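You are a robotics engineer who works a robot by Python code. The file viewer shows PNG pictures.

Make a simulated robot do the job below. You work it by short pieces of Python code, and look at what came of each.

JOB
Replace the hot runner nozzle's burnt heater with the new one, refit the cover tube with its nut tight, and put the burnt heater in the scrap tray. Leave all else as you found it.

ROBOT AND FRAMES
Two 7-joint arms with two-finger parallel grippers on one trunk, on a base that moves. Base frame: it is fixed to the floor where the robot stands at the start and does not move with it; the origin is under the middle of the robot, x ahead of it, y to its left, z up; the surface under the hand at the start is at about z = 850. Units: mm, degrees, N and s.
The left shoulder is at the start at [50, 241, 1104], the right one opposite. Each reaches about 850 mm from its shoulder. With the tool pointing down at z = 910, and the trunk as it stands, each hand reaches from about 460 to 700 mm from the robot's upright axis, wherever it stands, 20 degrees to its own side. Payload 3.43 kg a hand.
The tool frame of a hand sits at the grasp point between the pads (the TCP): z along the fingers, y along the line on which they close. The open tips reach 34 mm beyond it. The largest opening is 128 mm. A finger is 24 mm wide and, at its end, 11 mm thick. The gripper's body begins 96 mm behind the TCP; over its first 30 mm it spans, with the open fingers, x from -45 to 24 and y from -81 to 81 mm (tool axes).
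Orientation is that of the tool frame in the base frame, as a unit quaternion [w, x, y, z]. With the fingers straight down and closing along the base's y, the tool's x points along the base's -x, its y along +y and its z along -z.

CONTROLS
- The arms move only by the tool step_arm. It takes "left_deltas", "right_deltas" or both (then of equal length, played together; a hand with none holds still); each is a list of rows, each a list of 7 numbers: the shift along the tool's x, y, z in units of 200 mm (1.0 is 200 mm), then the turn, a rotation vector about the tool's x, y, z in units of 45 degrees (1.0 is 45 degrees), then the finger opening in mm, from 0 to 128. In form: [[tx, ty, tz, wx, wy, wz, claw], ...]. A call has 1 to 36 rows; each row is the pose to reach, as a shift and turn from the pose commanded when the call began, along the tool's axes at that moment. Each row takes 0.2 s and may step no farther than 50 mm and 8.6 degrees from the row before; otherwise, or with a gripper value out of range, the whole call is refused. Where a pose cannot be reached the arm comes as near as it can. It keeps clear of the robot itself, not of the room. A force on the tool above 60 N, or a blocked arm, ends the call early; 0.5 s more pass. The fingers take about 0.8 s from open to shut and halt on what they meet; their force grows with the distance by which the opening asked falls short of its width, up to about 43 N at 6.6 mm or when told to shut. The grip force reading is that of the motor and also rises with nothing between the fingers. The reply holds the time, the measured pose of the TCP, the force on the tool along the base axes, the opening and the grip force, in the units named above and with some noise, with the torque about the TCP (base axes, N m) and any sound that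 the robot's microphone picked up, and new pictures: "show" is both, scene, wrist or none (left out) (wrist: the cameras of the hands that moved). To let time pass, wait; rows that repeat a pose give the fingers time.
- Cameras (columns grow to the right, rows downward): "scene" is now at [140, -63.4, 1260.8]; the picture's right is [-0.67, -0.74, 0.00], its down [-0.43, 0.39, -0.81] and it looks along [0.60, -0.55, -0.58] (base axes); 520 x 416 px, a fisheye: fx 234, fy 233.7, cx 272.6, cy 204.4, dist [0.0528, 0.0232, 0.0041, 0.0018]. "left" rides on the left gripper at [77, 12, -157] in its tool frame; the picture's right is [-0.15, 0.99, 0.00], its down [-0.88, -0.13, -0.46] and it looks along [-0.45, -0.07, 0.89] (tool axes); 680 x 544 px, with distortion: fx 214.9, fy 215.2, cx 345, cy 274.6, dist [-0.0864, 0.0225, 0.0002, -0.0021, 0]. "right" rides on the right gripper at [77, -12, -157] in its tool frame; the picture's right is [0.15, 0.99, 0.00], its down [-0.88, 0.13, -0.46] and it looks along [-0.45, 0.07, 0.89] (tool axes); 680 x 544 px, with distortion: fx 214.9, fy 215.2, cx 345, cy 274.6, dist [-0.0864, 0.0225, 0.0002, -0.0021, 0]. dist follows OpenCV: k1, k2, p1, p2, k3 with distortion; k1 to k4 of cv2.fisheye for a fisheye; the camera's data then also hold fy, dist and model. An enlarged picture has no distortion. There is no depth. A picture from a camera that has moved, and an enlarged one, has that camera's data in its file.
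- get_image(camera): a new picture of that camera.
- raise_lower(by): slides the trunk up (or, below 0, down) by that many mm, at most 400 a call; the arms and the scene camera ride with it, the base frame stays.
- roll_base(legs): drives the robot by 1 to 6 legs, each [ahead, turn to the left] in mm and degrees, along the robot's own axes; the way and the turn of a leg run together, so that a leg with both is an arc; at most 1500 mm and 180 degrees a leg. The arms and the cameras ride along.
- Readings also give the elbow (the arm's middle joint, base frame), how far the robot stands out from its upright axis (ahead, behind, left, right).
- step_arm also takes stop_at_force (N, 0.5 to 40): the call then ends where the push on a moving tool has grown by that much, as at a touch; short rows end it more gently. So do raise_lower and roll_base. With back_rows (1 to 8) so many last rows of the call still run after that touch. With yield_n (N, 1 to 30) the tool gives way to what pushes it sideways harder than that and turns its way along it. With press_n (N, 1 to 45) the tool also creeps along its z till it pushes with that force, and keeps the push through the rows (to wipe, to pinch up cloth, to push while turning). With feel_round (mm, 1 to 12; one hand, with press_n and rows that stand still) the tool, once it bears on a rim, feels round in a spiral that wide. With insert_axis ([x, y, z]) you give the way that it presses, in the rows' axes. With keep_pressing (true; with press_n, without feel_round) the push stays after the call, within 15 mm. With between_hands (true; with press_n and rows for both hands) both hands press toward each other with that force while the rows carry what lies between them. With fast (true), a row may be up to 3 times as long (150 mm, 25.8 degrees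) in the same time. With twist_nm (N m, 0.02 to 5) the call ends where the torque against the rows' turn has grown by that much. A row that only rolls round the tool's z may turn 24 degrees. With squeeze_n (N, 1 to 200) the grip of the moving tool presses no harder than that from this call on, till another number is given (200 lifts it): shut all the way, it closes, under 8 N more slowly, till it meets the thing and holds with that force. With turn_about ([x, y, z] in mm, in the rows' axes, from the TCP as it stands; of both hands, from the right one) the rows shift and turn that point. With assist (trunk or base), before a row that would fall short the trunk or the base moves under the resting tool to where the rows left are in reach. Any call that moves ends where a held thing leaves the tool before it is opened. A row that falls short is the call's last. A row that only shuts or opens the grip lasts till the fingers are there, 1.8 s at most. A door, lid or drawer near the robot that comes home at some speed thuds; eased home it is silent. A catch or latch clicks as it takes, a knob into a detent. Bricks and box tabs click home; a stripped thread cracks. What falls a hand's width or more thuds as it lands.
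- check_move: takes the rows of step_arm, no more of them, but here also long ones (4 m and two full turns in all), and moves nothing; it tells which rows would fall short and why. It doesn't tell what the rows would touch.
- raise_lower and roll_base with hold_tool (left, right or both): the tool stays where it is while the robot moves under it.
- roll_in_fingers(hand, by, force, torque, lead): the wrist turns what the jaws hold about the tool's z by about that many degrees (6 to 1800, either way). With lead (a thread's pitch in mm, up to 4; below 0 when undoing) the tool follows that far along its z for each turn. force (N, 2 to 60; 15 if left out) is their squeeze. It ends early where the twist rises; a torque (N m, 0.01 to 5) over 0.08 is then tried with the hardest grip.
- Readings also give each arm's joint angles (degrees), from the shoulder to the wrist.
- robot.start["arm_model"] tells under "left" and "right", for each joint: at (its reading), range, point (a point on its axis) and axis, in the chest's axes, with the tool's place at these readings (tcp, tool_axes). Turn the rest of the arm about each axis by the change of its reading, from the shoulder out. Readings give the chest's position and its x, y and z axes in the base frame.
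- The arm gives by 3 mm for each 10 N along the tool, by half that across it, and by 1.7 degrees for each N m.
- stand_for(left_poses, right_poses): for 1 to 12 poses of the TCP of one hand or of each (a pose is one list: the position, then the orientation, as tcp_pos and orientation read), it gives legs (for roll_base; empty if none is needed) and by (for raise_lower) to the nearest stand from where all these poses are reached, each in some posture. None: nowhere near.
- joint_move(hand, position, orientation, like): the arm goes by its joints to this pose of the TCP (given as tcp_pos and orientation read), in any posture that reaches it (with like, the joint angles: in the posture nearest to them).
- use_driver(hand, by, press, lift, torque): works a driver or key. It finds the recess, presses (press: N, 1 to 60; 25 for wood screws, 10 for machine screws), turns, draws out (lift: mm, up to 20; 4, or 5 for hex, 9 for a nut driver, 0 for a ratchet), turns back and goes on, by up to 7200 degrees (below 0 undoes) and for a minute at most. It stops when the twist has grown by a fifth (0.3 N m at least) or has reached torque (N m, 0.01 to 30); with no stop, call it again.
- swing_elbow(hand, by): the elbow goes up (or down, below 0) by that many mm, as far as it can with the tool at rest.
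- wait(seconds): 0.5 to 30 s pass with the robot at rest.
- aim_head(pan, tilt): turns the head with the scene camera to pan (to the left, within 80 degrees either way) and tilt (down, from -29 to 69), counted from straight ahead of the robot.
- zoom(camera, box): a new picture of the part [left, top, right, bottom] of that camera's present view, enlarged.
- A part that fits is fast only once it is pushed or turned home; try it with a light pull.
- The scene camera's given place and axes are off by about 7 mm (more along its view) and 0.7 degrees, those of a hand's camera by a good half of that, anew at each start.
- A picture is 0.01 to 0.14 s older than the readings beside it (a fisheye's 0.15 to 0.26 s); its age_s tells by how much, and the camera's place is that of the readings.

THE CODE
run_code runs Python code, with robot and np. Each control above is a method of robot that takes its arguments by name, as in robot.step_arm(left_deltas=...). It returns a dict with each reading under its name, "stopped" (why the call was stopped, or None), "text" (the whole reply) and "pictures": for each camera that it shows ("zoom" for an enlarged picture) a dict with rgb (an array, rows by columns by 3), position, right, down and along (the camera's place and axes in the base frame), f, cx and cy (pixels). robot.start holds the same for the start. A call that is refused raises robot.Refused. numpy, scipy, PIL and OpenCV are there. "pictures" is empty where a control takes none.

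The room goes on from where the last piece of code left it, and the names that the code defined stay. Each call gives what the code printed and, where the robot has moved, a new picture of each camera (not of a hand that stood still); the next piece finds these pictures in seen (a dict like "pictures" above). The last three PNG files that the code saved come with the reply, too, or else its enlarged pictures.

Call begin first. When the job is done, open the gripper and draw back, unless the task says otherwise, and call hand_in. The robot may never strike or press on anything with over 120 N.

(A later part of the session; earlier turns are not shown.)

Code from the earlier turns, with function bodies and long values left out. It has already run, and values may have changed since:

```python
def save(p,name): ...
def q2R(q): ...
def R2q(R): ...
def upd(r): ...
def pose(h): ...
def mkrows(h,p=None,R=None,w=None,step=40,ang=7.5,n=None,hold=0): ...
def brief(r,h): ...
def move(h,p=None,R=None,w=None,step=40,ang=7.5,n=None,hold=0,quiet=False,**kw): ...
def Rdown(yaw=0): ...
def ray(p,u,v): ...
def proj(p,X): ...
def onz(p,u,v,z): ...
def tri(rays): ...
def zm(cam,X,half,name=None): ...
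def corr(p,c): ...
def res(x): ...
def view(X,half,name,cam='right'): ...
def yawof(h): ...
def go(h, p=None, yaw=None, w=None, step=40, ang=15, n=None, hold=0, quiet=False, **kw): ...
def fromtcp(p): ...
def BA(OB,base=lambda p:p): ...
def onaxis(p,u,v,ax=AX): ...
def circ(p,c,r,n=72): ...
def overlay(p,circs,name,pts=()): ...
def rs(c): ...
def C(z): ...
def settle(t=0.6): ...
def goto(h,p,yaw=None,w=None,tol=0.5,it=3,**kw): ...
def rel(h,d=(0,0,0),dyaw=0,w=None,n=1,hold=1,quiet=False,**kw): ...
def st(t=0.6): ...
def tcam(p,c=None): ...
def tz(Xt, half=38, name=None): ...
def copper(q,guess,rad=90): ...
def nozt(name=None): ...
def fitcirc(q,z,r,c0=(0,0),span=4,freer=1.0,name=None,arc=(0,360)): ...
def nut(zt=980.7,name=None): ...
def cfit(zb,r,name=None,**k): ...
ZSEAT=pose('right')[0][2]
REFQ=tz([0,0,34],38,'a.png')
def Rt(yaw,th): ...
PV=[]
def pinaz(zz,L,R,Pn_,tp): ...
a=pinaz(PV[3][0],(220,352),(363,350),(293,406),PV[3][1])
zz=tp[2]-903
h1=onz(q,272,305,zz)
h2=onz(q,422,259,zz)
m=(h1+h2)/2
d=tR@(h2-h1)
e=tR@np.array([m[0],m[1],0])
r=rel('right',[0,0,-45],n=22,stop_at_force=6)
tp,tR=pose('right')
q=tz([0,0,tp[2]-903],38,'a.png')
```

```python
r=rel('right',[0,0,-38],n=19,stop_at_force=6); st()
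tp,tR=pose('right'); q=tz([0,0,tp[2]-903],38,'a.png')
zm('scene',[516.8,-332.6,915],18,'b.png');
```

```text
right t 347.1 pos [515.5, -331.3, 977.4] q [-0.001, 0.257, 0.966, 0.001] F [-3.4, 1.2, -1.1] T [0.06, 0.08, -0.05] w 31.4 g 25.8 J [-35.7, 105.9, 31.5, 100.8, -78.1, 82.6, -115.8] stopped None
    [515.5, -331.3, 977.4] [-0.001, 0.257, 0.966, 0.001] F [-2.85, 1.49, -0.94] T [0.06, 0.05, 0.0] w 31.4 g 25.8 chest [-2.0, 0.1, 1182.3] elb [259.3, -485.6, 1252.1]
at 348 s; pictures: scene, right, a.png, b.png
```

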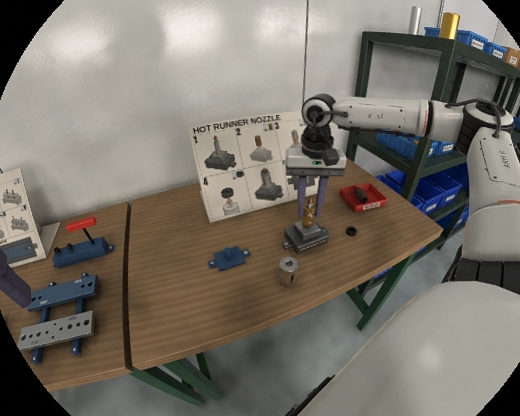

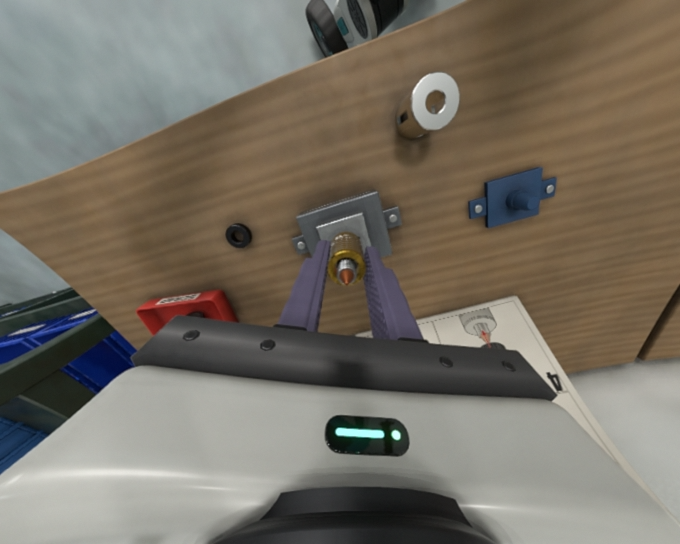

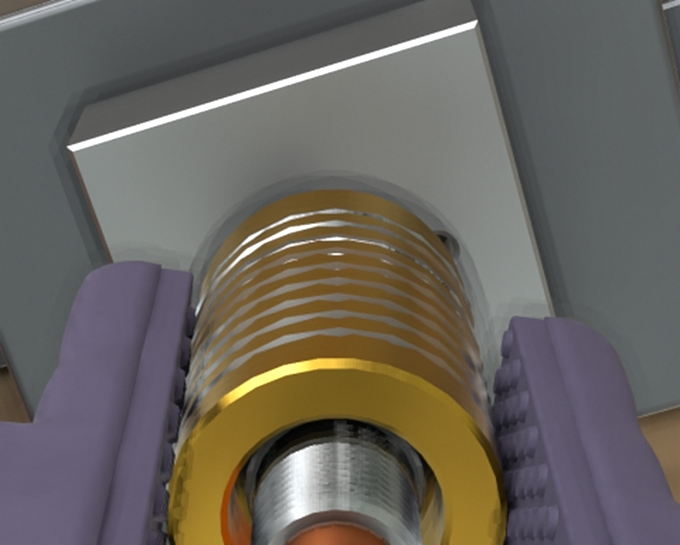

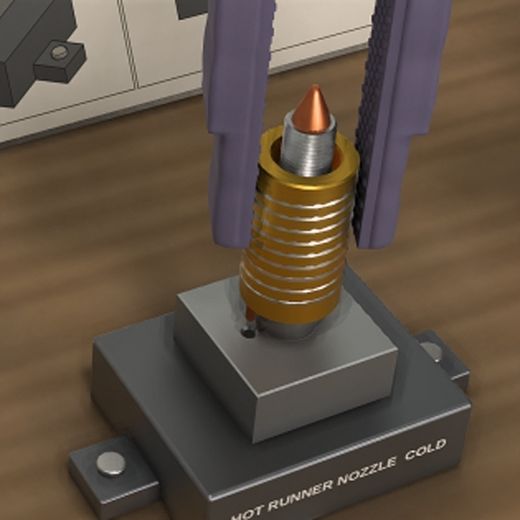

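```python
r=rel('right',[-0.5,0.25,-20],n=20,stop_at_force=8); r=st(); print(r['text'][-120:])
zm('scene',[516.8,-332.6,915],18,'b.png');
tp,tR=pose('right'); q=tz([0,0,8],38,'a.png')
```

```text
right t 351.6 pos [515.1, -332.9, 965.6] q [-0.001, 0.257, 0.966, 0.0] F [0.0, 0.4, -0.3] T [0.03, 0.06, -0.01] w 31.4 g 25.8 J [-36.8, 105.7, 30.6, 101.2, -78.9, 80.6, -115.5] stopped stopped in row 17 (right hand): the force on the tool changed by as much as was asked; the commanded pose now lies on the row's line, as far along as the tool got
    [515.0, -332.9, 965.6] [0.0, 0.256, 0.967, 0.0] F [0.75, 1.39, 0.14] T [0.02, 0.0, 0.01] w 31.4 g 25.6 chest [-1.6, 0.3, 1182.3] elb [257.3, -484.5, 1244.5]
.3]
chest axes: [[0.9628, 0.27, -0.0002], [-0.27, 0.9628, -0.0002], [0.0001, 0.0002, 1.0]]
head pan, tilt: [-45.0, 38.1]
at 352 s; pictures: scene, right, b.png, a.png
```

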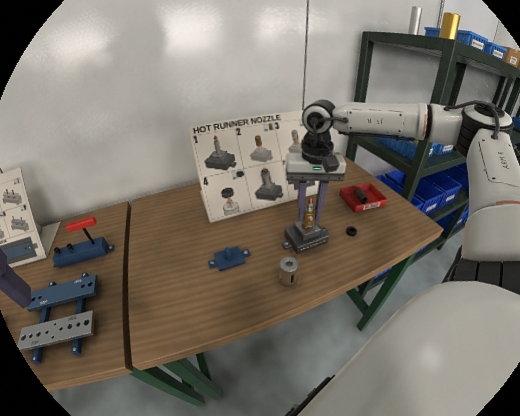

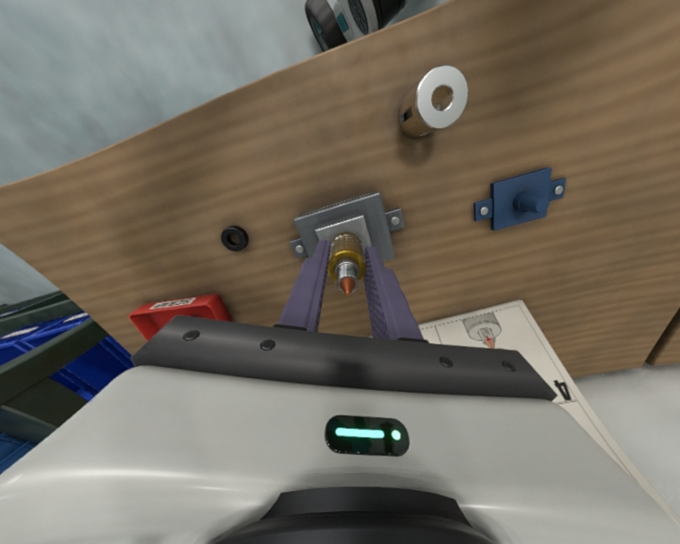

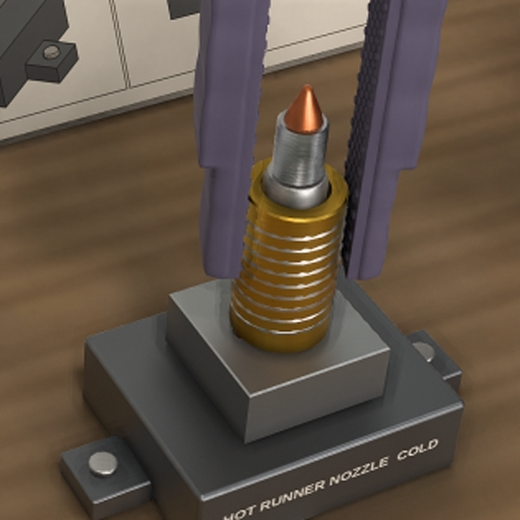

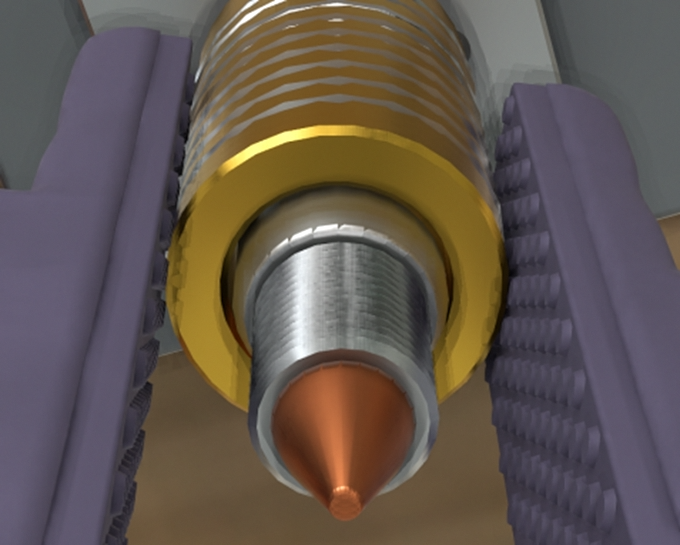

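```python
r=rel('right',[0,0,-7],n=10,stop_at_force=15); st()
rel('right',w=48,hold=2); st()
rel('right',[0,0,36],n=6); st()
go('right',[515.5,-332,1003],-35,hold=2); st()
c=cfit(984.5,6.0,span=3)
rel('right',pose('right')[1]@np.array([c[0],c[1],0]),w=26,hold=3); st()
r=rel('right',[0,0,-16],n=16,stop_at_force=4); st()
print('seat',pose('right')[0][2],'old',ZSEAT)
q=tz([0,0,34],38,'a.png'); save(REFQ,'b.png')
zm('scene',[516.8,-332.6,930],18,'c.png');
```

```text
right t 354.9 pos [515.3, -332.7, 965.5] q [-0.001, 0.256, 0.967, -0.001] F [-3.1, 2.0, 0.5] T [0.03, -0.02, 0.02] w 31.4 g 25.9 J [-36.8, 106.0, 30.4, 101.0, -78.7, 80.5, -115.6] stopped stopped in row 11 (right hand): the force on the tool changed by as much as was asked; the commanded pose now lies on the row's line, as far along as the tool got
    [515.3, -332.7, 965.5] [-0.001, 0.256, 0.967, -0.001] F [-2.51, 1.28, 0.12] T [0.02, -0.01, 0.02] w 31.4 g 25.0 chest [-2.0, 0.1, 1182.3] elb [263.1, -482.6, 1245.4]
right t 356.8 pos [516.3, -331.8, 964.4] q [-0.001, 0.256, 0.967, -0.001] F [-1.6, 0.7, -0.9] T [-0.05, 0.02, 0.01] w 47.5 g 0.1 J [-37.0, 106.1, 30.3, 100.9, -78.7, 80.3, -115.8] stopped None
    [516.3, -331.8, 964.4] [-0.001, 0.256, 0.967, -0.001] F [0.17, 0.14, 0.05] T [-0.03, -0.01, -0.02] w 47.5 g 0.0 chest [-1.8, -0.0, 1182.3] elb [263.1, -482.6, 1245.4]
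right t 358.9 pos [515.3, -331.9, 1000.8] q [-0.001, 0.256, 0.967, 0.0] F [0.3, 0.1, 0.8] T [0.01, 0.0, -0.01] w 47.5 g 0.1 J [-32.5, 106.7, 31.4, 100.2, -76.4, 85.5, -116.1] stopped None
    [515.4, -331.9, 1000.5] [-0.001, 0.256, 0.967, -0.001] F [0.11, 0.24, -0.13] T [0.0, 0.01, 0.02] w 47.5 g 0.1 chest [-1.8, -0.0, 1182.4] elb [258.3, -482.1, 1255.3]
right t 360.2 pos [515.1, -332.2, 1003.2] q [0.0, 0.301, 0.954, 0.0] F [0.0, -1.3, 0.1] T [0.03, -0.01, 0.0] w 47.5 g 0.1 J [-31.9, 106.8, 31.0, 99.9, -76.2, 85.7, -111.0] stopped None
    [515.0, -332.2, 1003.1] [-0.001, 0.301, 0.954, 0.0] F [0.27, 0.31, 0.2] T [-0.01, 0.01, 0.01] w 47.5 g 0.2 chest [-1.8, -0.0, 1182.4] elb [259.0, -481.9, 1259.3]
circle in tool [0.33 0.12 6.05] 0.683 base [ 514.76 -331.9   984.5 ]
right t 362.6 pos [516.5, -331.9, 1002.3] q [-0.001, 0.301, 0.954, 0.001] F [0.4, -0.4, 0.7] T [0.02, -0.01, 0.0] w 26.6 g 0.0 J [-32.1, 107.0, 31.0, 99.9, -76.1, 85.5, -111.0] stopped None
    [516.5, -331.9, 1002.4] [-0.001, 0.301, 0.954, 0.001] F [-0.01, 0.08, 0.09] T [0.01, -0.02, -0.01] w 26.6 g 0.0 chest [-1.8, -0.0, 1182.3] elb [259.1, -481.0, 1257.6]
right t 366.7 pos [514.9, -330.8, 991.7] q [-0.001, 0.301, 0.954, 0.001] F [0.8, 0.2, 0.3] T [-0.01, 0.01, -0.02] w 26.6 g 0.0 J [-33.0, 106.8, 30.3, 100.5, -76.7, 83.9, -110.7] stopped stopped in row 15 (right hand): the force on the tool changed by as much as was asked; the commanded pose now lies on the row's line, as far along as the tool got
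    [515.0, -330.8, 991.7] [-0.001, 0.301, 0.954, 0.001] F [-0.05, -0.01, 0.21] T [-0.01, -0.02, 0.01] w 26.6 g 0.1 chest [-1.8, -0.0, 1182.3] elb [260.0, -483.3, 1255.3]
seat 991.7 old 991.8
at 367 s; pictures: scene, right, a.png, b.png, c.png
```

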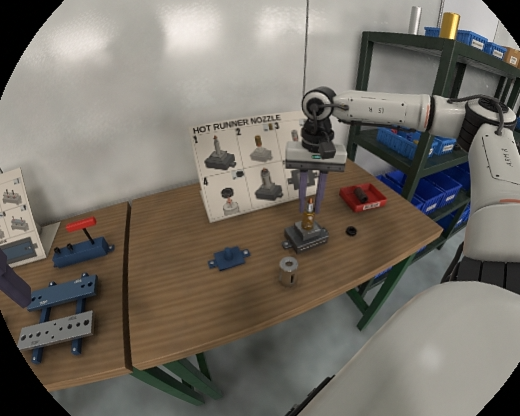

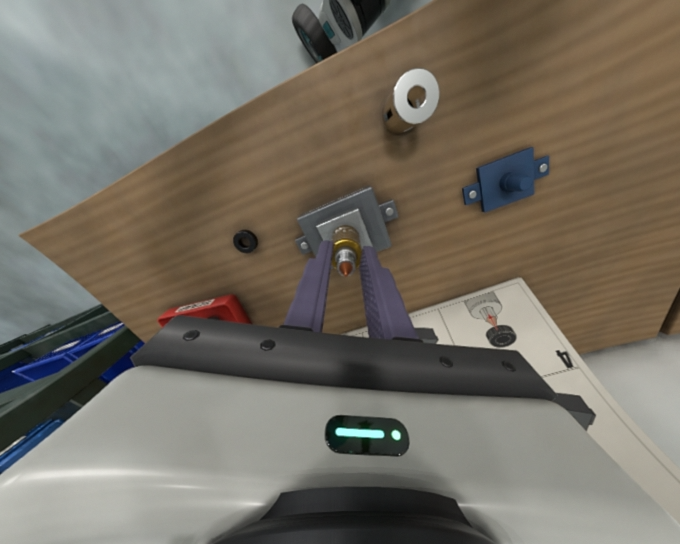

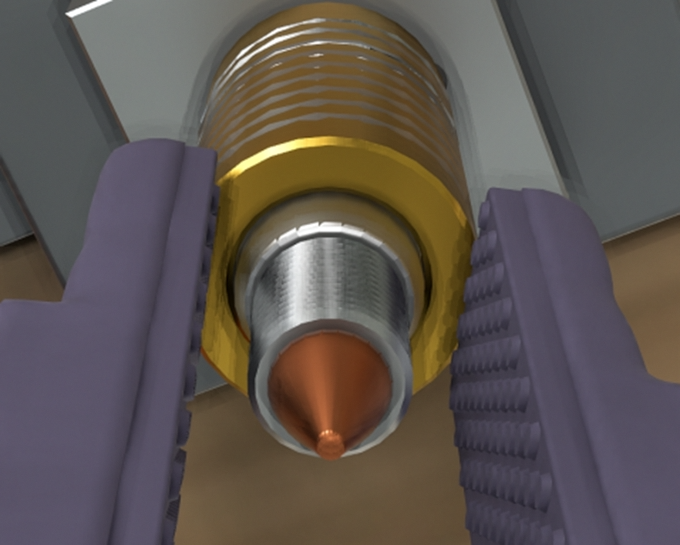

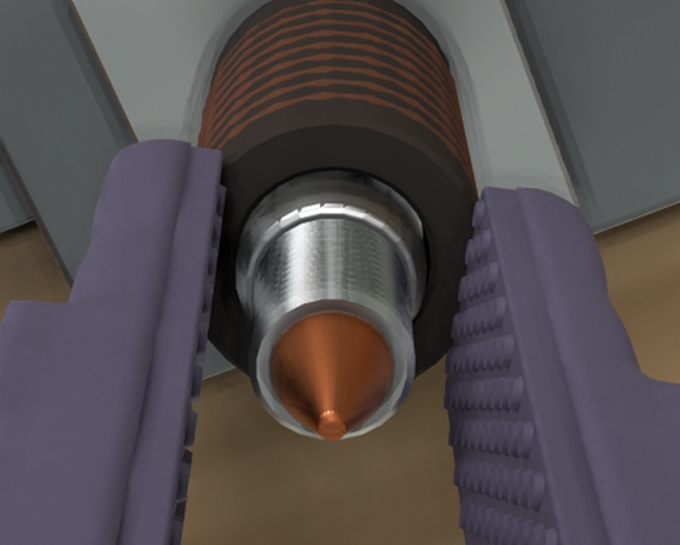

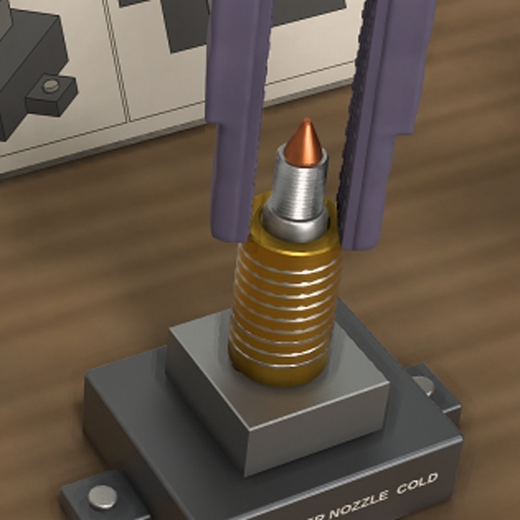

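```python
rel('right',[0,0,12],n=3); rel('right',w=60,hold=1); rel('right',[0,0,50],n=4); st()
go('right',[424,-215.7,1052],-35,step=20,hold=2); st()
go('right',[424,-215.7,965],-35,step=15,hold=2); r=st(); print(r['right_joint angles'])
c=cfit(917,20.4,'a.png',span=6)
```

```text
right t 368.1 pos [515.7, -331.5, 1004.0] q [0.0, 0.301, 0.954, 0.001] F [-0.2, -0.7, 0.6] T [-0.05, 0.01, -0.04] w 26.6 g 0.0 J [-31.4, 106.9, 30.6, 100.2, -76.1, 85.8, -110.9] stopped None
right t 369.1 pos [515.8, -331.5, 1004.1] q [0.0, 0.301, 0.954, 0.001] F [0.4, -0.2, 0.0] T [0.02, -0.01, 0.0] w 59.4 g 0.2 J [-31.4, 106.9, 30.6, 100.2, -76.0, 85.8, -110.9] stopped None
right t 370.4 pos [515.1, -331.8, 1055.0] q [0.0, 0.301, 0.954, 0.001] F [-0.1, -0.1, 0.3] T [0.0, 0.03, -0.02] w 59.4 g 0.2 J [-26.4, 109.1, 32.3, 97.6, -72.4, 92.2, -111.9] stopped None
    [515.0, -331.8, 1054.9] [0.0, 0.301, 0.954, 0.001] F [-0.06, 0.02, 0.01] T [0.04, 0.02, -0.03] w 59.4 g 0.2 chest [-1.8, -0.0, 1182.4] elb [255.3, -481.5, 1275.1]
right t 373.1 pos [424.1, -213.1, 1051.9] q [0.0, 0.301, 0.954, 0.0] F [-0.3, 0.1, -0.6] T [0.02, 0.0, 0.01] w 59.4 g 0.0 J [-25.2, 115.0, 36.6, 122.6, -66.3, 85.4, -84.6] stopped None
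    [424.3, -213.2, 1051.9] [0.0, 0.301, 0.954, 0.001] F [0.17, -0.17, -0.17] T [0.01, 0.0, -0.02] w 59.4 g 0.1 chest [-1.8, -0.0, 1183.2] elb [258.7, -462.3, 1302.3]
right t 375.4 pos [424.6, -216.5, 962.0] q [-0.001, 0.301, 0.954, 0.001] F [-0.6, -1.2, 0.7] T [0.02, -0.02, -0.02] w 59.4 g 0.0 J [-36.1, 113.2, 31.2, 126.0, -78.6, 73.6, -81.9] stopped None
    [424.6, -216.5, 962.3] [0.0, 0.301, 0.954, 0.001] F [-0.11, -0.1, 0.33] T [0.01, 0.0, 0.04] w 59.4 g 0.1 chest [0.9, -0.0, 1183.7] elb [275.2, -465.0, 1279.0]
[-36.0, 113.2, 31.2, 126.1, -78.6, 73.6, -81.9]
circle in tool [ 1.96  0.12 20.53] 0.723 base [ 423.09 -215.2   917.  ]
at 376 s; pictures: scene, right, a.png
```

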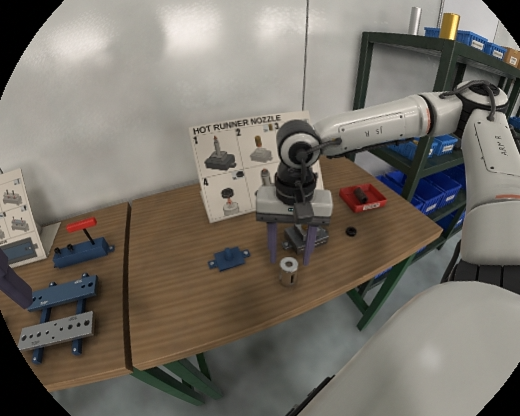

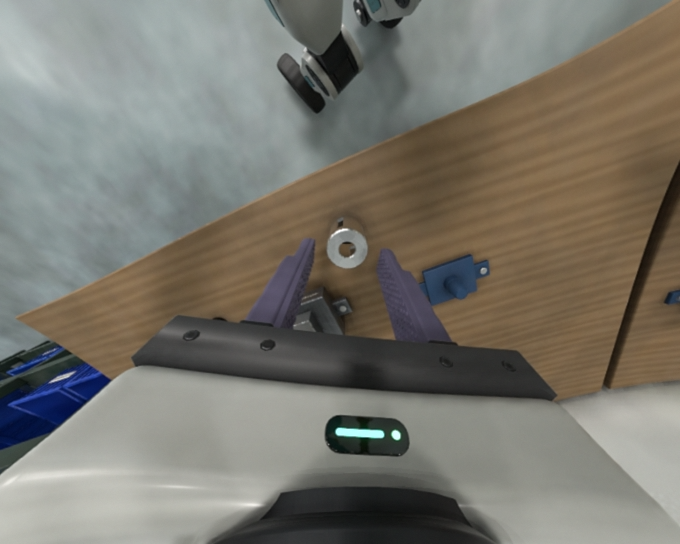

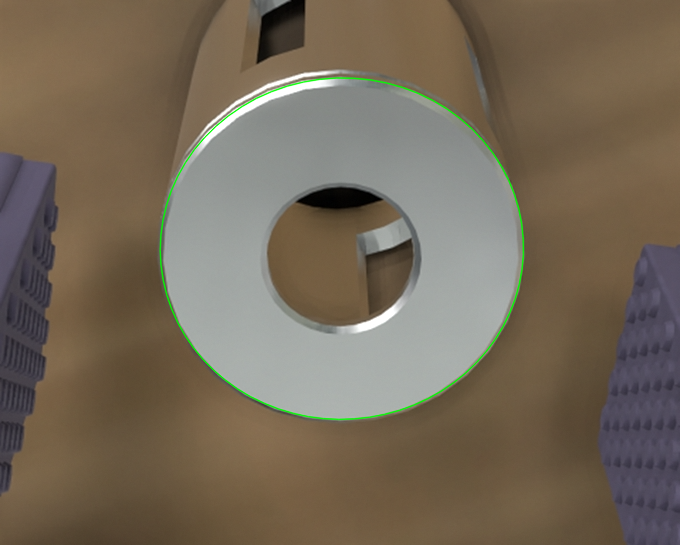

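```python
r=rel('right',pose('right')[1]@np.array([c[0],c[1],0])+[0,0,921-pose('right')[0][2]],n=12,stop_at_force=4); st()
c=cfit(917,20.4,span=4)
if np.hypot(c[0],c[1])>1.0:
    rel('right',pose('right')[1]@np.array([c[0],c[1],0])*0.7,n=2); st(); c=cfit(917,20.4,span=4)
rel('right',w=0,hold=1,squeeze_n=30); st()
TG=pose('right')[0][2]-917; print('tube top below tcp',TG)
rel('right',[0,0,30],n=8); st()
go('right',[424,-215.7,1085],-35,step=20,hold=2); st()
go('right',[512,-326,1090],-35,step=15,hold=2); st()
go('right',[515.5,-331.7,1076],-35,step=5,hold=2); st()
q=tz([0,0,TG],38); TC,_=fitcirc(q,TG,20.4,span=3); print('tube in tool',TC)
tp,tR=pose('right'); q=tz([0,0,tp[2]-930],38,'a.png')
zm('scene',[516.8,-332.6,1000],28,'b.png');
```

```text
right t 378.9 pos [422.9, -216.5, 922.0] q [0.0, 0.301, 0.954, 0.001] F [-0.9, 0.1, -0.4] T [-0.03, -0.02, -0.02] w 59.4 g 0.1 J [-41.7, 114.0, 28.5, 126.4, -84.2, 67.1, -80.0] stopped None
    [422.8, -216.4, 922.1] [0.0, 0.301, 0.954, 0.001] F [-0.24, -0.17, -0.45] T [0.01, 0.0, -0.02] w 59.4 g 0.0 chest [0.9, -0.0, 1183.7] elb [291.0, -460.7, 1274.5]
circle in tool [-0.74  2.71 20.46] 0.685 base [ 424.97 -214.6   917.  ]
right t 380.2 pos [422.8, -216.4, 922.8] q [0.0, 0.301, 0.954, 0.001] F [0.2, -0.7, 0.2] T [0.02, 0.02, 0.04] w 59.4 g 0.0 J [-41.7, 114.3, 28.6, 126.2, -83.9, 67.1, -80.1] stopped None
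    [422.8, -216.5, 922.9] [0.0, 0.301, 0.954, 0.001] F [0.08, 0.15, 0.01] T [0.02, 0.01, 0.01] w 59.4 g 0.1 chest [0.9, -0.0, 1183.7] elb [284.5, -458.0, 1273.0]
circle in tool [ 0.43  1.51 20.4 ] 0.687 base [ 423.32 -215.    917.  ]
right t 382.7 pos [423.0, -216.3, 922.9] q [-0.001, 0.301, 0.954, 0.001] F [0.5, -0.1, -0.5] T [0.01, 0.02, -0.01] w 40.5 g 24.9 J [-41.7, 114.3, 28.7, 126.1, -83.9, 67.1, -80.1] stopped None
    [423.0, -216.3, 922.9] [0.0, 0.301, 0.954, 0.001] F [0.21, -0.08, -0.35] T [-0.01, 0.0, 0.01] w 40.5 g 25.7 chest [0.9, -0.0, 1183.7] elb [289.1, -459.9, 1275.5]
tube top below tcp 5.899999999999977
right t 385.2 pos [424.6, -216.3, 952.4] q [0.0, 0.301, 0.954, 0.001] F [-0.2, 0.2, -1.8] T [0.01, 0.0, -0.04] w 40.5 g 25.5 J [-36.6, 113.3, 29.6, 126.5, -79.9, 71.7, -81.6] stopped None
    [424.8, -216.5, 952.1] [-0.001, 0.302, 0.953, 0.001] F [0.18, -0.27, -1.91] T [-0.02, 0.01, -0.02] w 40.5 g 25.4 chest [1.0, -0.0, 1183.7] elb [277.2, -465.6, 1280.5]
right t 387.8 pos [424.4, -214.4, 1082.9] q [-0.001, 0.302, 0.953, 0.001] F [-0.1, 0.0, -1.4] T [-0.04, 0.01, -0.02] w 40.5 g 25.5 J [-22.3, 116.3, 38.3, 119.7, -62.3, 89.2, -86.2] stopped None
    [424.3, -214.3, 1082.6] [-0.001, 0.302, 0.953, 0.001] F [0.16, -0.3, -1.73] T [-0.02, -0.01, 0.0] w 40.5 g 25.5 chest [1.0, -0.0, 1183.8] elb [253.9, -463.5, 1314.4]
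right t 390.9 pos [513.1, -325.2, 1093.8] q [0.005, 0.296, 0.955, -0.005] F [-0.2, 0.0, -2.4] T [0.01, -0.05, -0.01] w 40.5 g 25.5 J [-24.1, 112.0, 34.7, 96.2, -69.7, 96.4, -111.6] stopped None
    [513.1, -325.0, 1093.8] [0.005, 0.298, 0.955, -0.005] F [-0.2, 0.03, -1.93] T [-0.01, -0.01, 0.02] w 40.5 g 26.1 chest [0.5, -0.5, 1180.9] elb [255.8, -476.1, 1288.7]
right t 392.8 pos [514.0, -332.4, 1075.3] q [-0.003, 0.302, 0.953, 0.003] F [0.1, 0.6, -1.9] T [-0.05, -0.03, 0.01] w 40.5 g 25.6 J [-25.1, 110.2, 33.5, 96.0, -70.5, 94.7, -112.5] stopped None
    [513.9, -332.3, 1075.5] [-0.003, 0.302, 0.953, 0.003] F [0.08, 0.23, -1.84] T [-0.04, -0.02, -0.01] w 40.5 g 25.5 chest [0.5, -0.5, 1180.9] elb [250.2, -477.2, 1280.5]
tube in tool [ 0.38 -0.23 20.35]
at 393 s; pictures: scene, right, a.png, b.png
```

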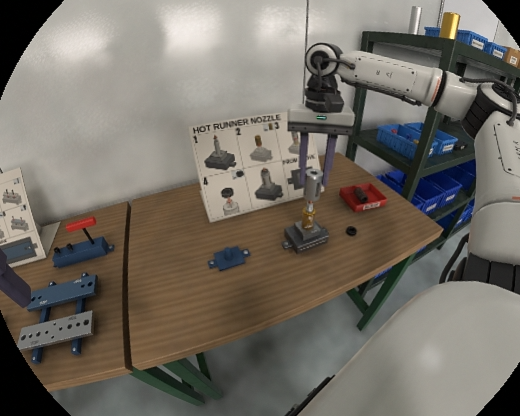

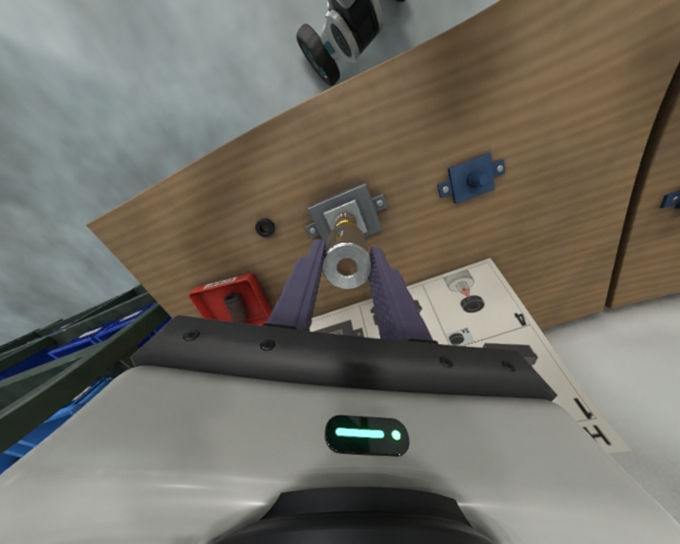

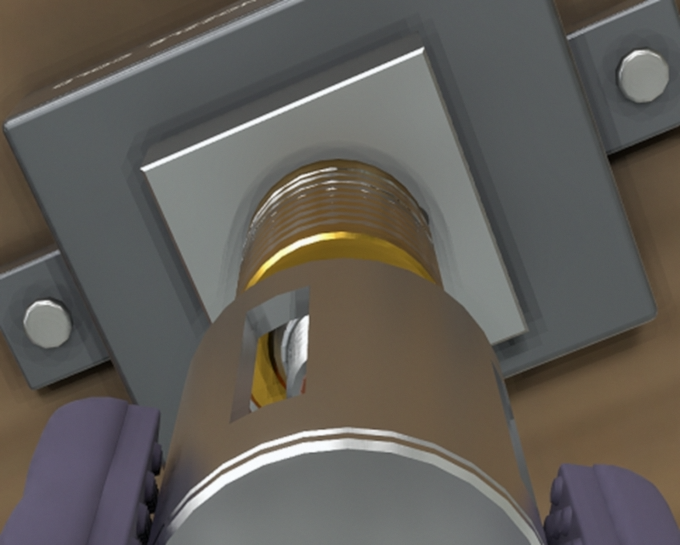

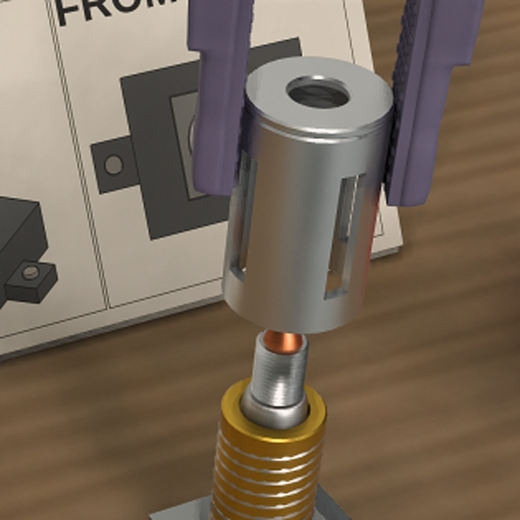

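```python
def headc(q,a,b,zz):
    A=onz(q,*a,zz);B=onz(q,*b,zz); d=B-A; n=np.array([-d[1],d[0],0]); 
    m=(A+B)/2; c1=m+n/2; c2=m-n/2; return (c1 if np.hypot(*c1[:2])<np.hypot(*c2[:2]) else c2),np.linalg.norm(d)
print(headc(q,(142,170),(424,50),tp[2]-903), (onz(q,142,170,tp[2]-903)+onz(q,527,332,tp[2]-903))/2)
cc=(onz(q,142,170,tp[2]-903)+onz(q,527,332,tp[2]-903))/2; axb=tp+tR@cc; print(axb)
go('right',[axb[0]+0.3,axb[1],1037],-35,step=4,hold=2,stop_at_force=5); st()
tp,tR=pose('right'); q=tz([0,0,tp[2]-930],38,'a.png')
zm('scene',[516.8,-332.6,980],22,'b.png');
```

```text
(array([ -3.48,   0.19, 172.5 ]), np.float64(51.895741748695414)) [ -3.58   0.13 172.5 ]
[ 516.23 -332.95  902.98]
right t 396.0 pos [515.8, -331.3, 1036.4] q [-0.001, 0.302, 0.953, -0.001] F [0.1, 0.1, -2.3] T [0.01, -0.02, 0.02] w 40.5 g 25.7 J [-27.8, 108.7, 31.1, 98.5, -73.5, 89.6, -111.6] stopped None
    [515.7, -331.3, 1036.5] [-0.001, 0.302, 0.953, -0.001] F [0.28, -0.09, -1.96] T [0.05, -0.01, -0.03] w 40.5 g 25.6 chest [0.5, -0.5, 1180.9] elb [252.8, -482.4, 1270.4]
at 397 s; pictures: scene, right, a.png, b.png
```

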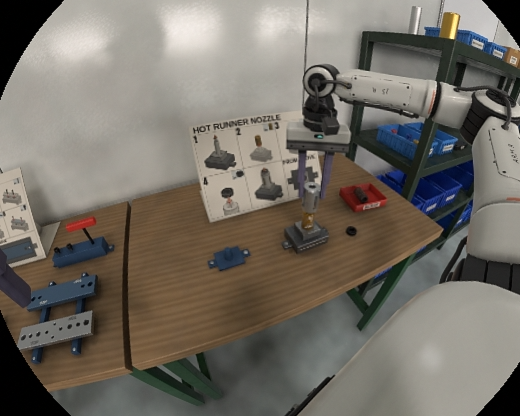

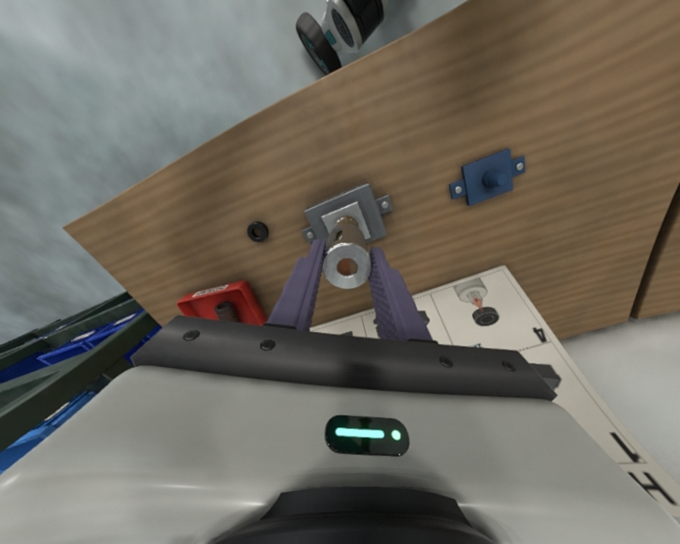

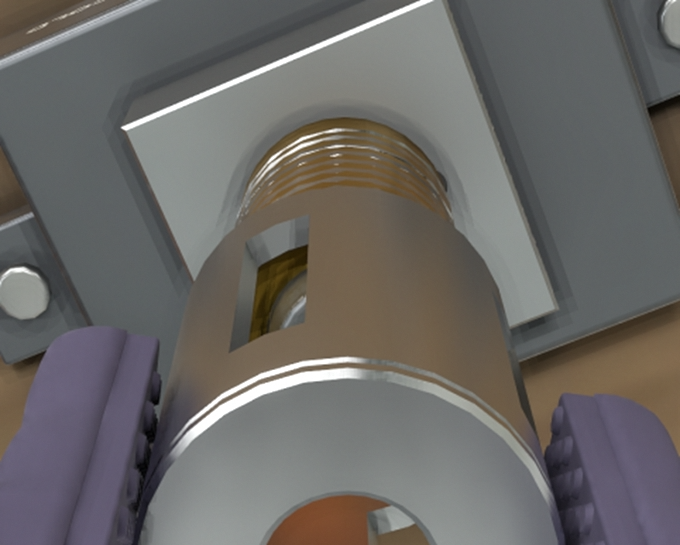

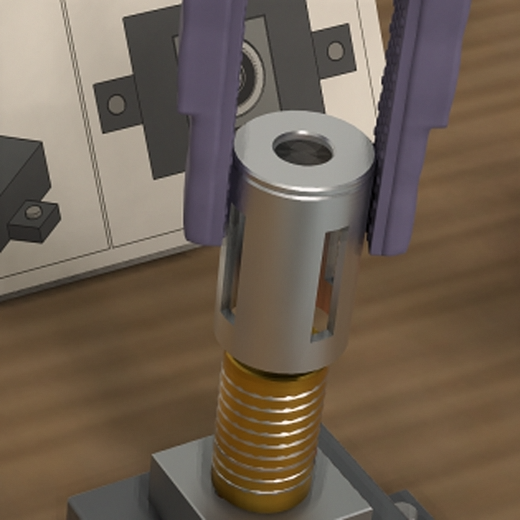

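```python
cc=(onz(q,122,128,tp[2]-903)+onz(q,557,310,tp[2]-903))/2; print(cc, 'tube foot',fitcirc(q,TG+66,20.7,span=2,arc=(-55,55)))
e=tR@np.array([cc[0]-TC[0],cc[1]-TC[1],0]); print(e)
r=rel('right',e+[0,0,-3],n=3,stop_at_force=5); st()
r=rel('right',[0,0,-35],n=24,stop_at_force=6); st()
tp,tR=pose('right'); q=tz([0,0,15],42,'a.png')
zm('scene',[516.8,-332.6,960],22,'b.png');
```

```text
[  0.16   0.35 133.5 ] tube foot (array([ 0.45, -0.32, 20.96]), np.float64(0.515))
[ 0.52  0.36 -0.  ]
right t 397.6 pos [517.4, -331.9, 1034.4] q [-0.001, 0.302, 0.953, -0.001] F [-0.4, 0.3, -1.7] T [0.0, 0.0, -0.02] w 40.5 g 25.5 J [-28.3, 108.9, 31.0, 98.4, -73.5, 89.1, -111.6] stopped None
    [517.3, -331.9, 1034.4] [-0.001, 0.302, 0.953, -0.001] F [-0.29, 0.15, -1.95] T [0.0, 0.0, 0.0] w 40.5 g 25.8 chest [0.5, -0.5, 1180.9] elb [258.4, -479.7, 1271.8]
right t 403.4 pos [517.9, -330.5, 998.6] q [-0.001, 0.302, 0.953, -0.001] F [-0.6, -0.1, -1.0] T [0.0, -0.02, -0.01] w 40.5 g 25.1 J [-31.3, 107.9, 29.0, 99.8, -75.6, 84.3, -111.2] stopped None
    [518.1, -332.2, 999.5] [-0.001, 0.302, 0.953, -0.001] F [0.62, 0.01, -1.71] T [-0.01, -0.03, 0.03] w 40.5 g 26.0 chest [0.5, -0.5, 1180.9] elb [261.5, -478.6, 1262.1]
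at 404 s; pictures: scene, right, a.png, b.png
```

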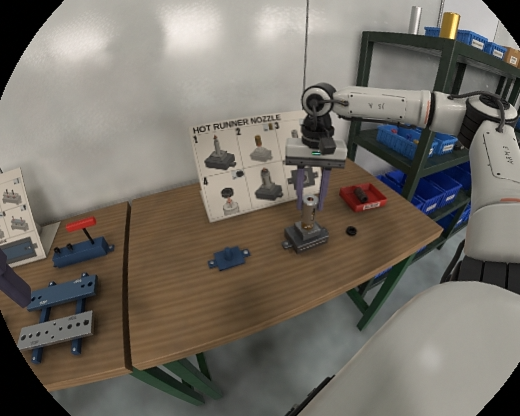

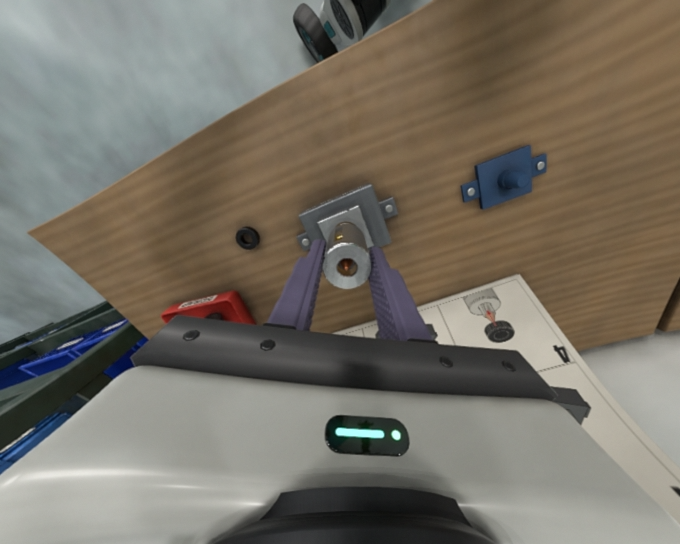

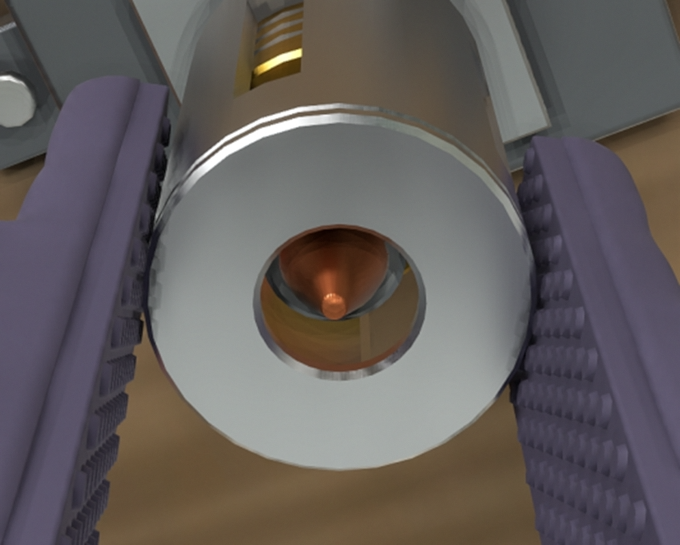

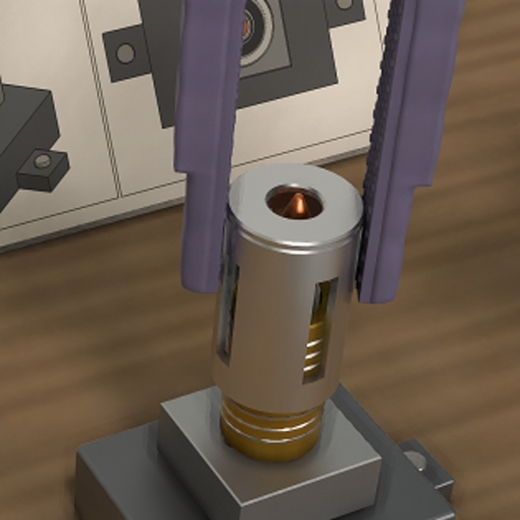

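```python
ap=onz(q,334,306,tp[2]-997); print(ap)
e=tR@np.array([ap[0]-TC[0]-0.4,ap[1]-TC[1],0]); print(e)
r=rel('right',e+[0,0,-4],n=4,stop_at_force=5); st()
r=rel('right',[0,0,-28],n=24,stop_at_force=8); st()
tp,tR=pose('right'); q=tz([0,0,5],42,'a.png')
zm('scene',[516.8,-332.6,945],24,'b.png');
```

```text
[ 1.89 -1.07  2.5 ]
[-1.39 -0.04  0.  ]
right t 405.2 pos [515.0, -332.0, 995.8] q [0.0, 0.302, 0.953, -0.001] F [0.3, -0.7, -1.7] T [-0.04, -0.03, 0.0] w 40.5 g 25.7 J [-31.3, 107.5, 28.7, 100.5, -76.1, 83.8, -110.7] stopped None
    [515.0, -332.0, 995.8] [0.0, 0.302, 0.953, -0.001] F [0.98, -1.07, -1.54] T [-0.07, -0.02, -0.02] w 40.5 g 25.7 chest [0.5, -0.5, 1180.9] elb [259.6, -481.6, 1257.7]
right t 411.1 pos [517.2, -332.4, 974.1] q [0.0, 0.302, 0.953, -0.001] F [0.4, -0.7, -0.4] T [0.03, 0.0, 0.03] w 40.5 g 25.7 J [-34.3, 106.8, 29.0, 100.8, -77.6, 81.4, -110.6] stopped stopped in row 24 (right hand): the force on the tool changed by as much as was asked; the commanded pose now lies on the row's line, as far along as the tool got
    [517.2, -332.9, 974.1] [-0.001, 0.302, 0.953, 0.0] F [0.99, 0.71, 0.04] T [0.06, 0.01, -0.02] w 40.5 g 25.3 chest [-0.5, -0.2, 1181.3] elb [258.4, -482.2, 1251.6]
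at 412 s; pictures: scene, right, a.png, b.png
```

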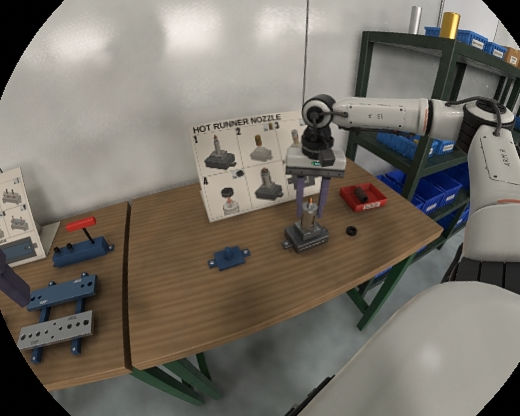

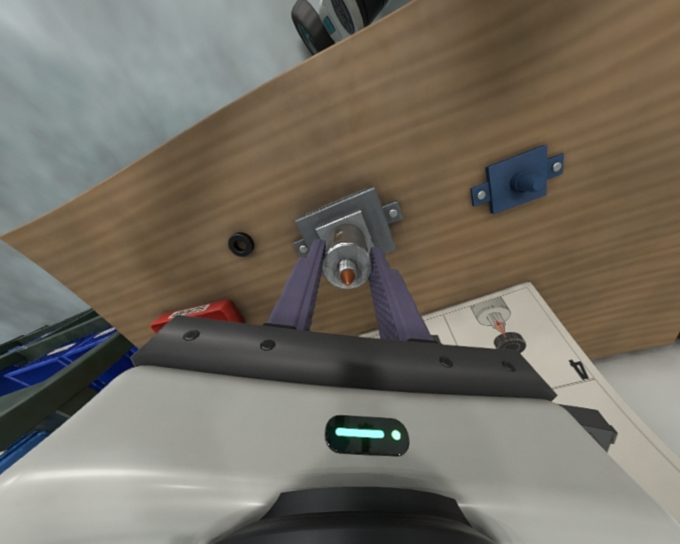

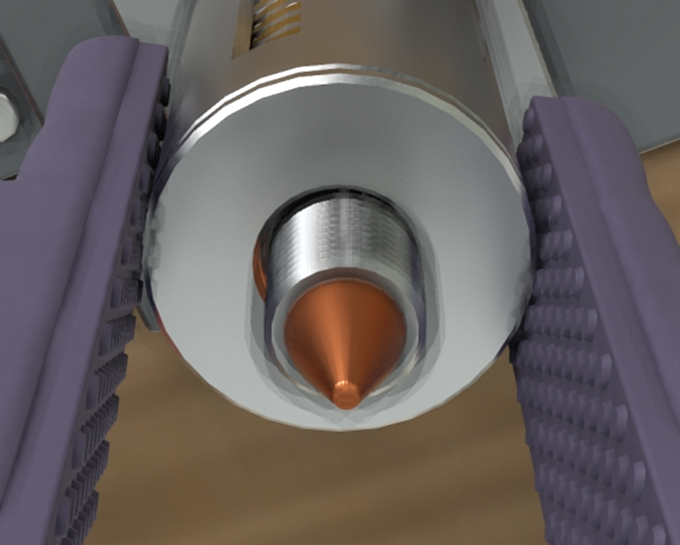

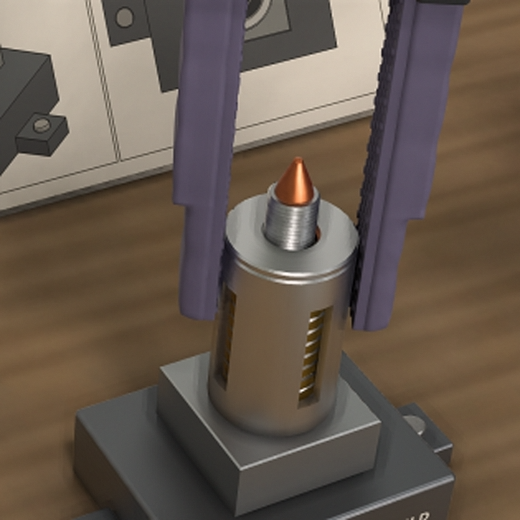

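```python
rel('right',w=58,hold=2); st()
rel('right',[0,0,75],n=8); st()
zm('scene',[516.8,-332.6,945],24,'b.png');
go('right',[468.6,-468.1,1048],-35,w=50,step=20,hold=2); st()
go('right',[468.6,-468.1,915],-35,step=15,hold=2); r=st(); print(r['right_joint angles'])
c=cfit(863,9.1,'a.png',span=6)
```

```text
right t 412.9 pos [516.4, -332.7, 974.7] q [-0.001, 0.302, 0.953, 0.0] F [0.2, 0.2, -0.3] T [0.04, -0.01, 0.01] w 57.2 g 0.1 J [-34.2, 106.6, 28.9, 100.8, -77.7, 81.5, -110.7] stopped None
    [516.4, -332.7, 974.7] [-0.001, 0.302, 0.953, 0.0] F [0.03, 0.47, -0.05] T [0.01, -0.01, 0.01] w 57.2 g 0.1 chest [-0.7, -0.3, 1181.3] elb [259.0, -482.9, 1252.6]
right t 415.5 pos [516.8, -330.4, 1048.1] q [-0.001, 0.302, 0.953, 0.0] F [-0.6, -0.5, 0.6] T [-0.01, 0.0, 0.01] w 57.2 g 0.0 J [-26.5, 109.3, 31.3, 98.0, -72.5, 91.0, -111.7] stopped None
    [516.8, -330.5, 1047.6] [-0.001, 0.302, 0.953, 0.0] F [-0.16, -0.24, 0.38] T [0.0, -0.01, 0.0] w 57.2 g 0.0 chest [-0.7, -0.3, 1181.3] elb [256.1, -481.1, 1273.5]
right t 418.2 pos [469.9, -470.4, 1049.1] q [0.0, 0.298, 0.954, -0.002] F [0.3, -0.6, -0.4] T [0.02, 0.02, 0.02] w 50.4 g 0.1 J [-22.7, 83.6, 48.2, 93.0, -95.2, 115.6, -131.6] stopped None
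    [469.9, -470.2, 1049.0] [-0.001, 0.298, 0.955, -0.003] F [-0.02, 0.04, -0.12] T [0.02, 0.0, 0.0] w 50.4 g 0.0 chest [-0.7, -0.3, 1181.2] elb [201.9, -515.6, 1157.2]
right t 421.1 pos [467.6, -467.6, 915.0] q [0.002, 0.303, 0.953, 0.0] F [0.9, -0.6, 0.7] T [-0.02, -0.02, -0.01] w 50.4 g 0.1 J [-30.8, 74.4, 38.8, 97.3, -102.7, 98.2, -131.7] stopped None
    [467.6, -467.6, 915.2] [0.003, 0.303, 0.953, 0.001] F [-0.22, -0.2, 0.05] T [0.04, -0.01, 0.0] w 50.4 g 0.0 chest [-0.0, -0.6, 1180.9] elb [169.0, -519.9, 1111.0]
[-30.8, 74.3, 38.8, 97.4, -102.7, 98.3, -131.7]
circle in tool [-0.   -0.28  9.12] 0.654 base [ 467.77 -467.83  863.  ]
at 422 s; pictures: scene, right, b.png, a.png
```

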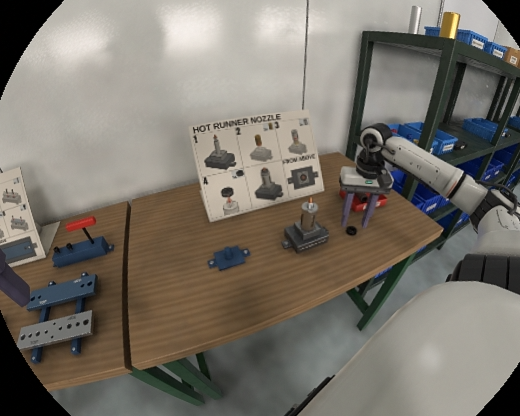

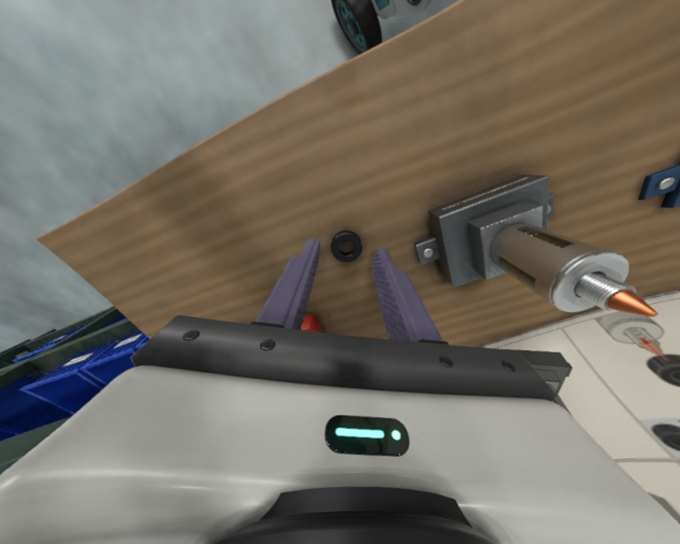

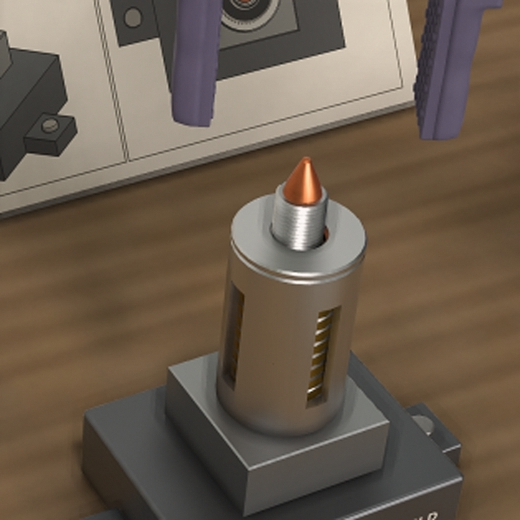

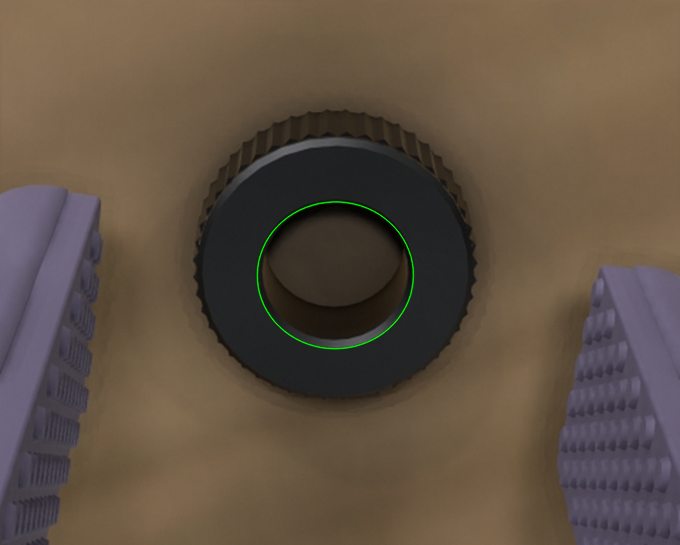

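```python
go('right',[467.7,-467.8,888.3],-35,step=2,hold=2,stop_at_force=4); st()
c=cfit(863,9.1,span=4)
if np.hypot(c[0],c[1])>0.9:
    rel('right',pose('right')[1]@np.array([c[0],c[1],0])*0.7,n=2); st(); c=cfit(863,9.1,span=4)
print(pose('right')[0])
tz([0,0,25],38,'a.png');
```

```text
right t 425.1 pos [468.6, -466.8, 888.1] q [-0.001, 0.299, 0.954, 0.002] F [0.4, 0.5, -0.8] T [-0.01, 0.01, -0.04] w 50.4 g 0.0 J [-31.0, 74.4, 34.4, 96.2, -102.9, 93.8, -132.2] stopped None
    [468.7, -466.7, 888.3] [-0.001, 0.299, 0.954, 0.002] F [0.22, 0.25, 0.06] T [0.01, 0.02, 0.02] w 50.4 g 0.1 chest [-0.0, -0.6, 1180.9] elb [171.8, -513.6, 1110.0]
circle in tool [ 1.03 -1.42  8.56] 0.725 base [ 467.03 -467.17  863.  ]
right t 426.4 pos [466.3, -468.4, 888.7] q [-0.001, 0.299, 0.954, 0.002] F [-0.2, 0.2, -0.6] T [0.01, -0.01, 0.01] w 50.4 g 0.1 J [-31.3, 73.8, 35.2, 96.4, -103.3, 94.3, -132.5] stopped None
    [466.3, -468.4, 888.4] [-0.001, 0.299, 0.954, 0.002] F [-0.03, -0.01, 0.06] T [0.03, -0.01, 0.0] w 50.4 g 0.0 chest [-0.0, -0.6, 1180.9] elb [167.9, -512.7, 1105.2]
circle in tool [0.01 0.74 8.57] 0.716 base [ 466.7  -467.67  863.  ]
[ 466.3 -468.4  888.4]
at 427 s; pictures: scene, right, a.png
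```

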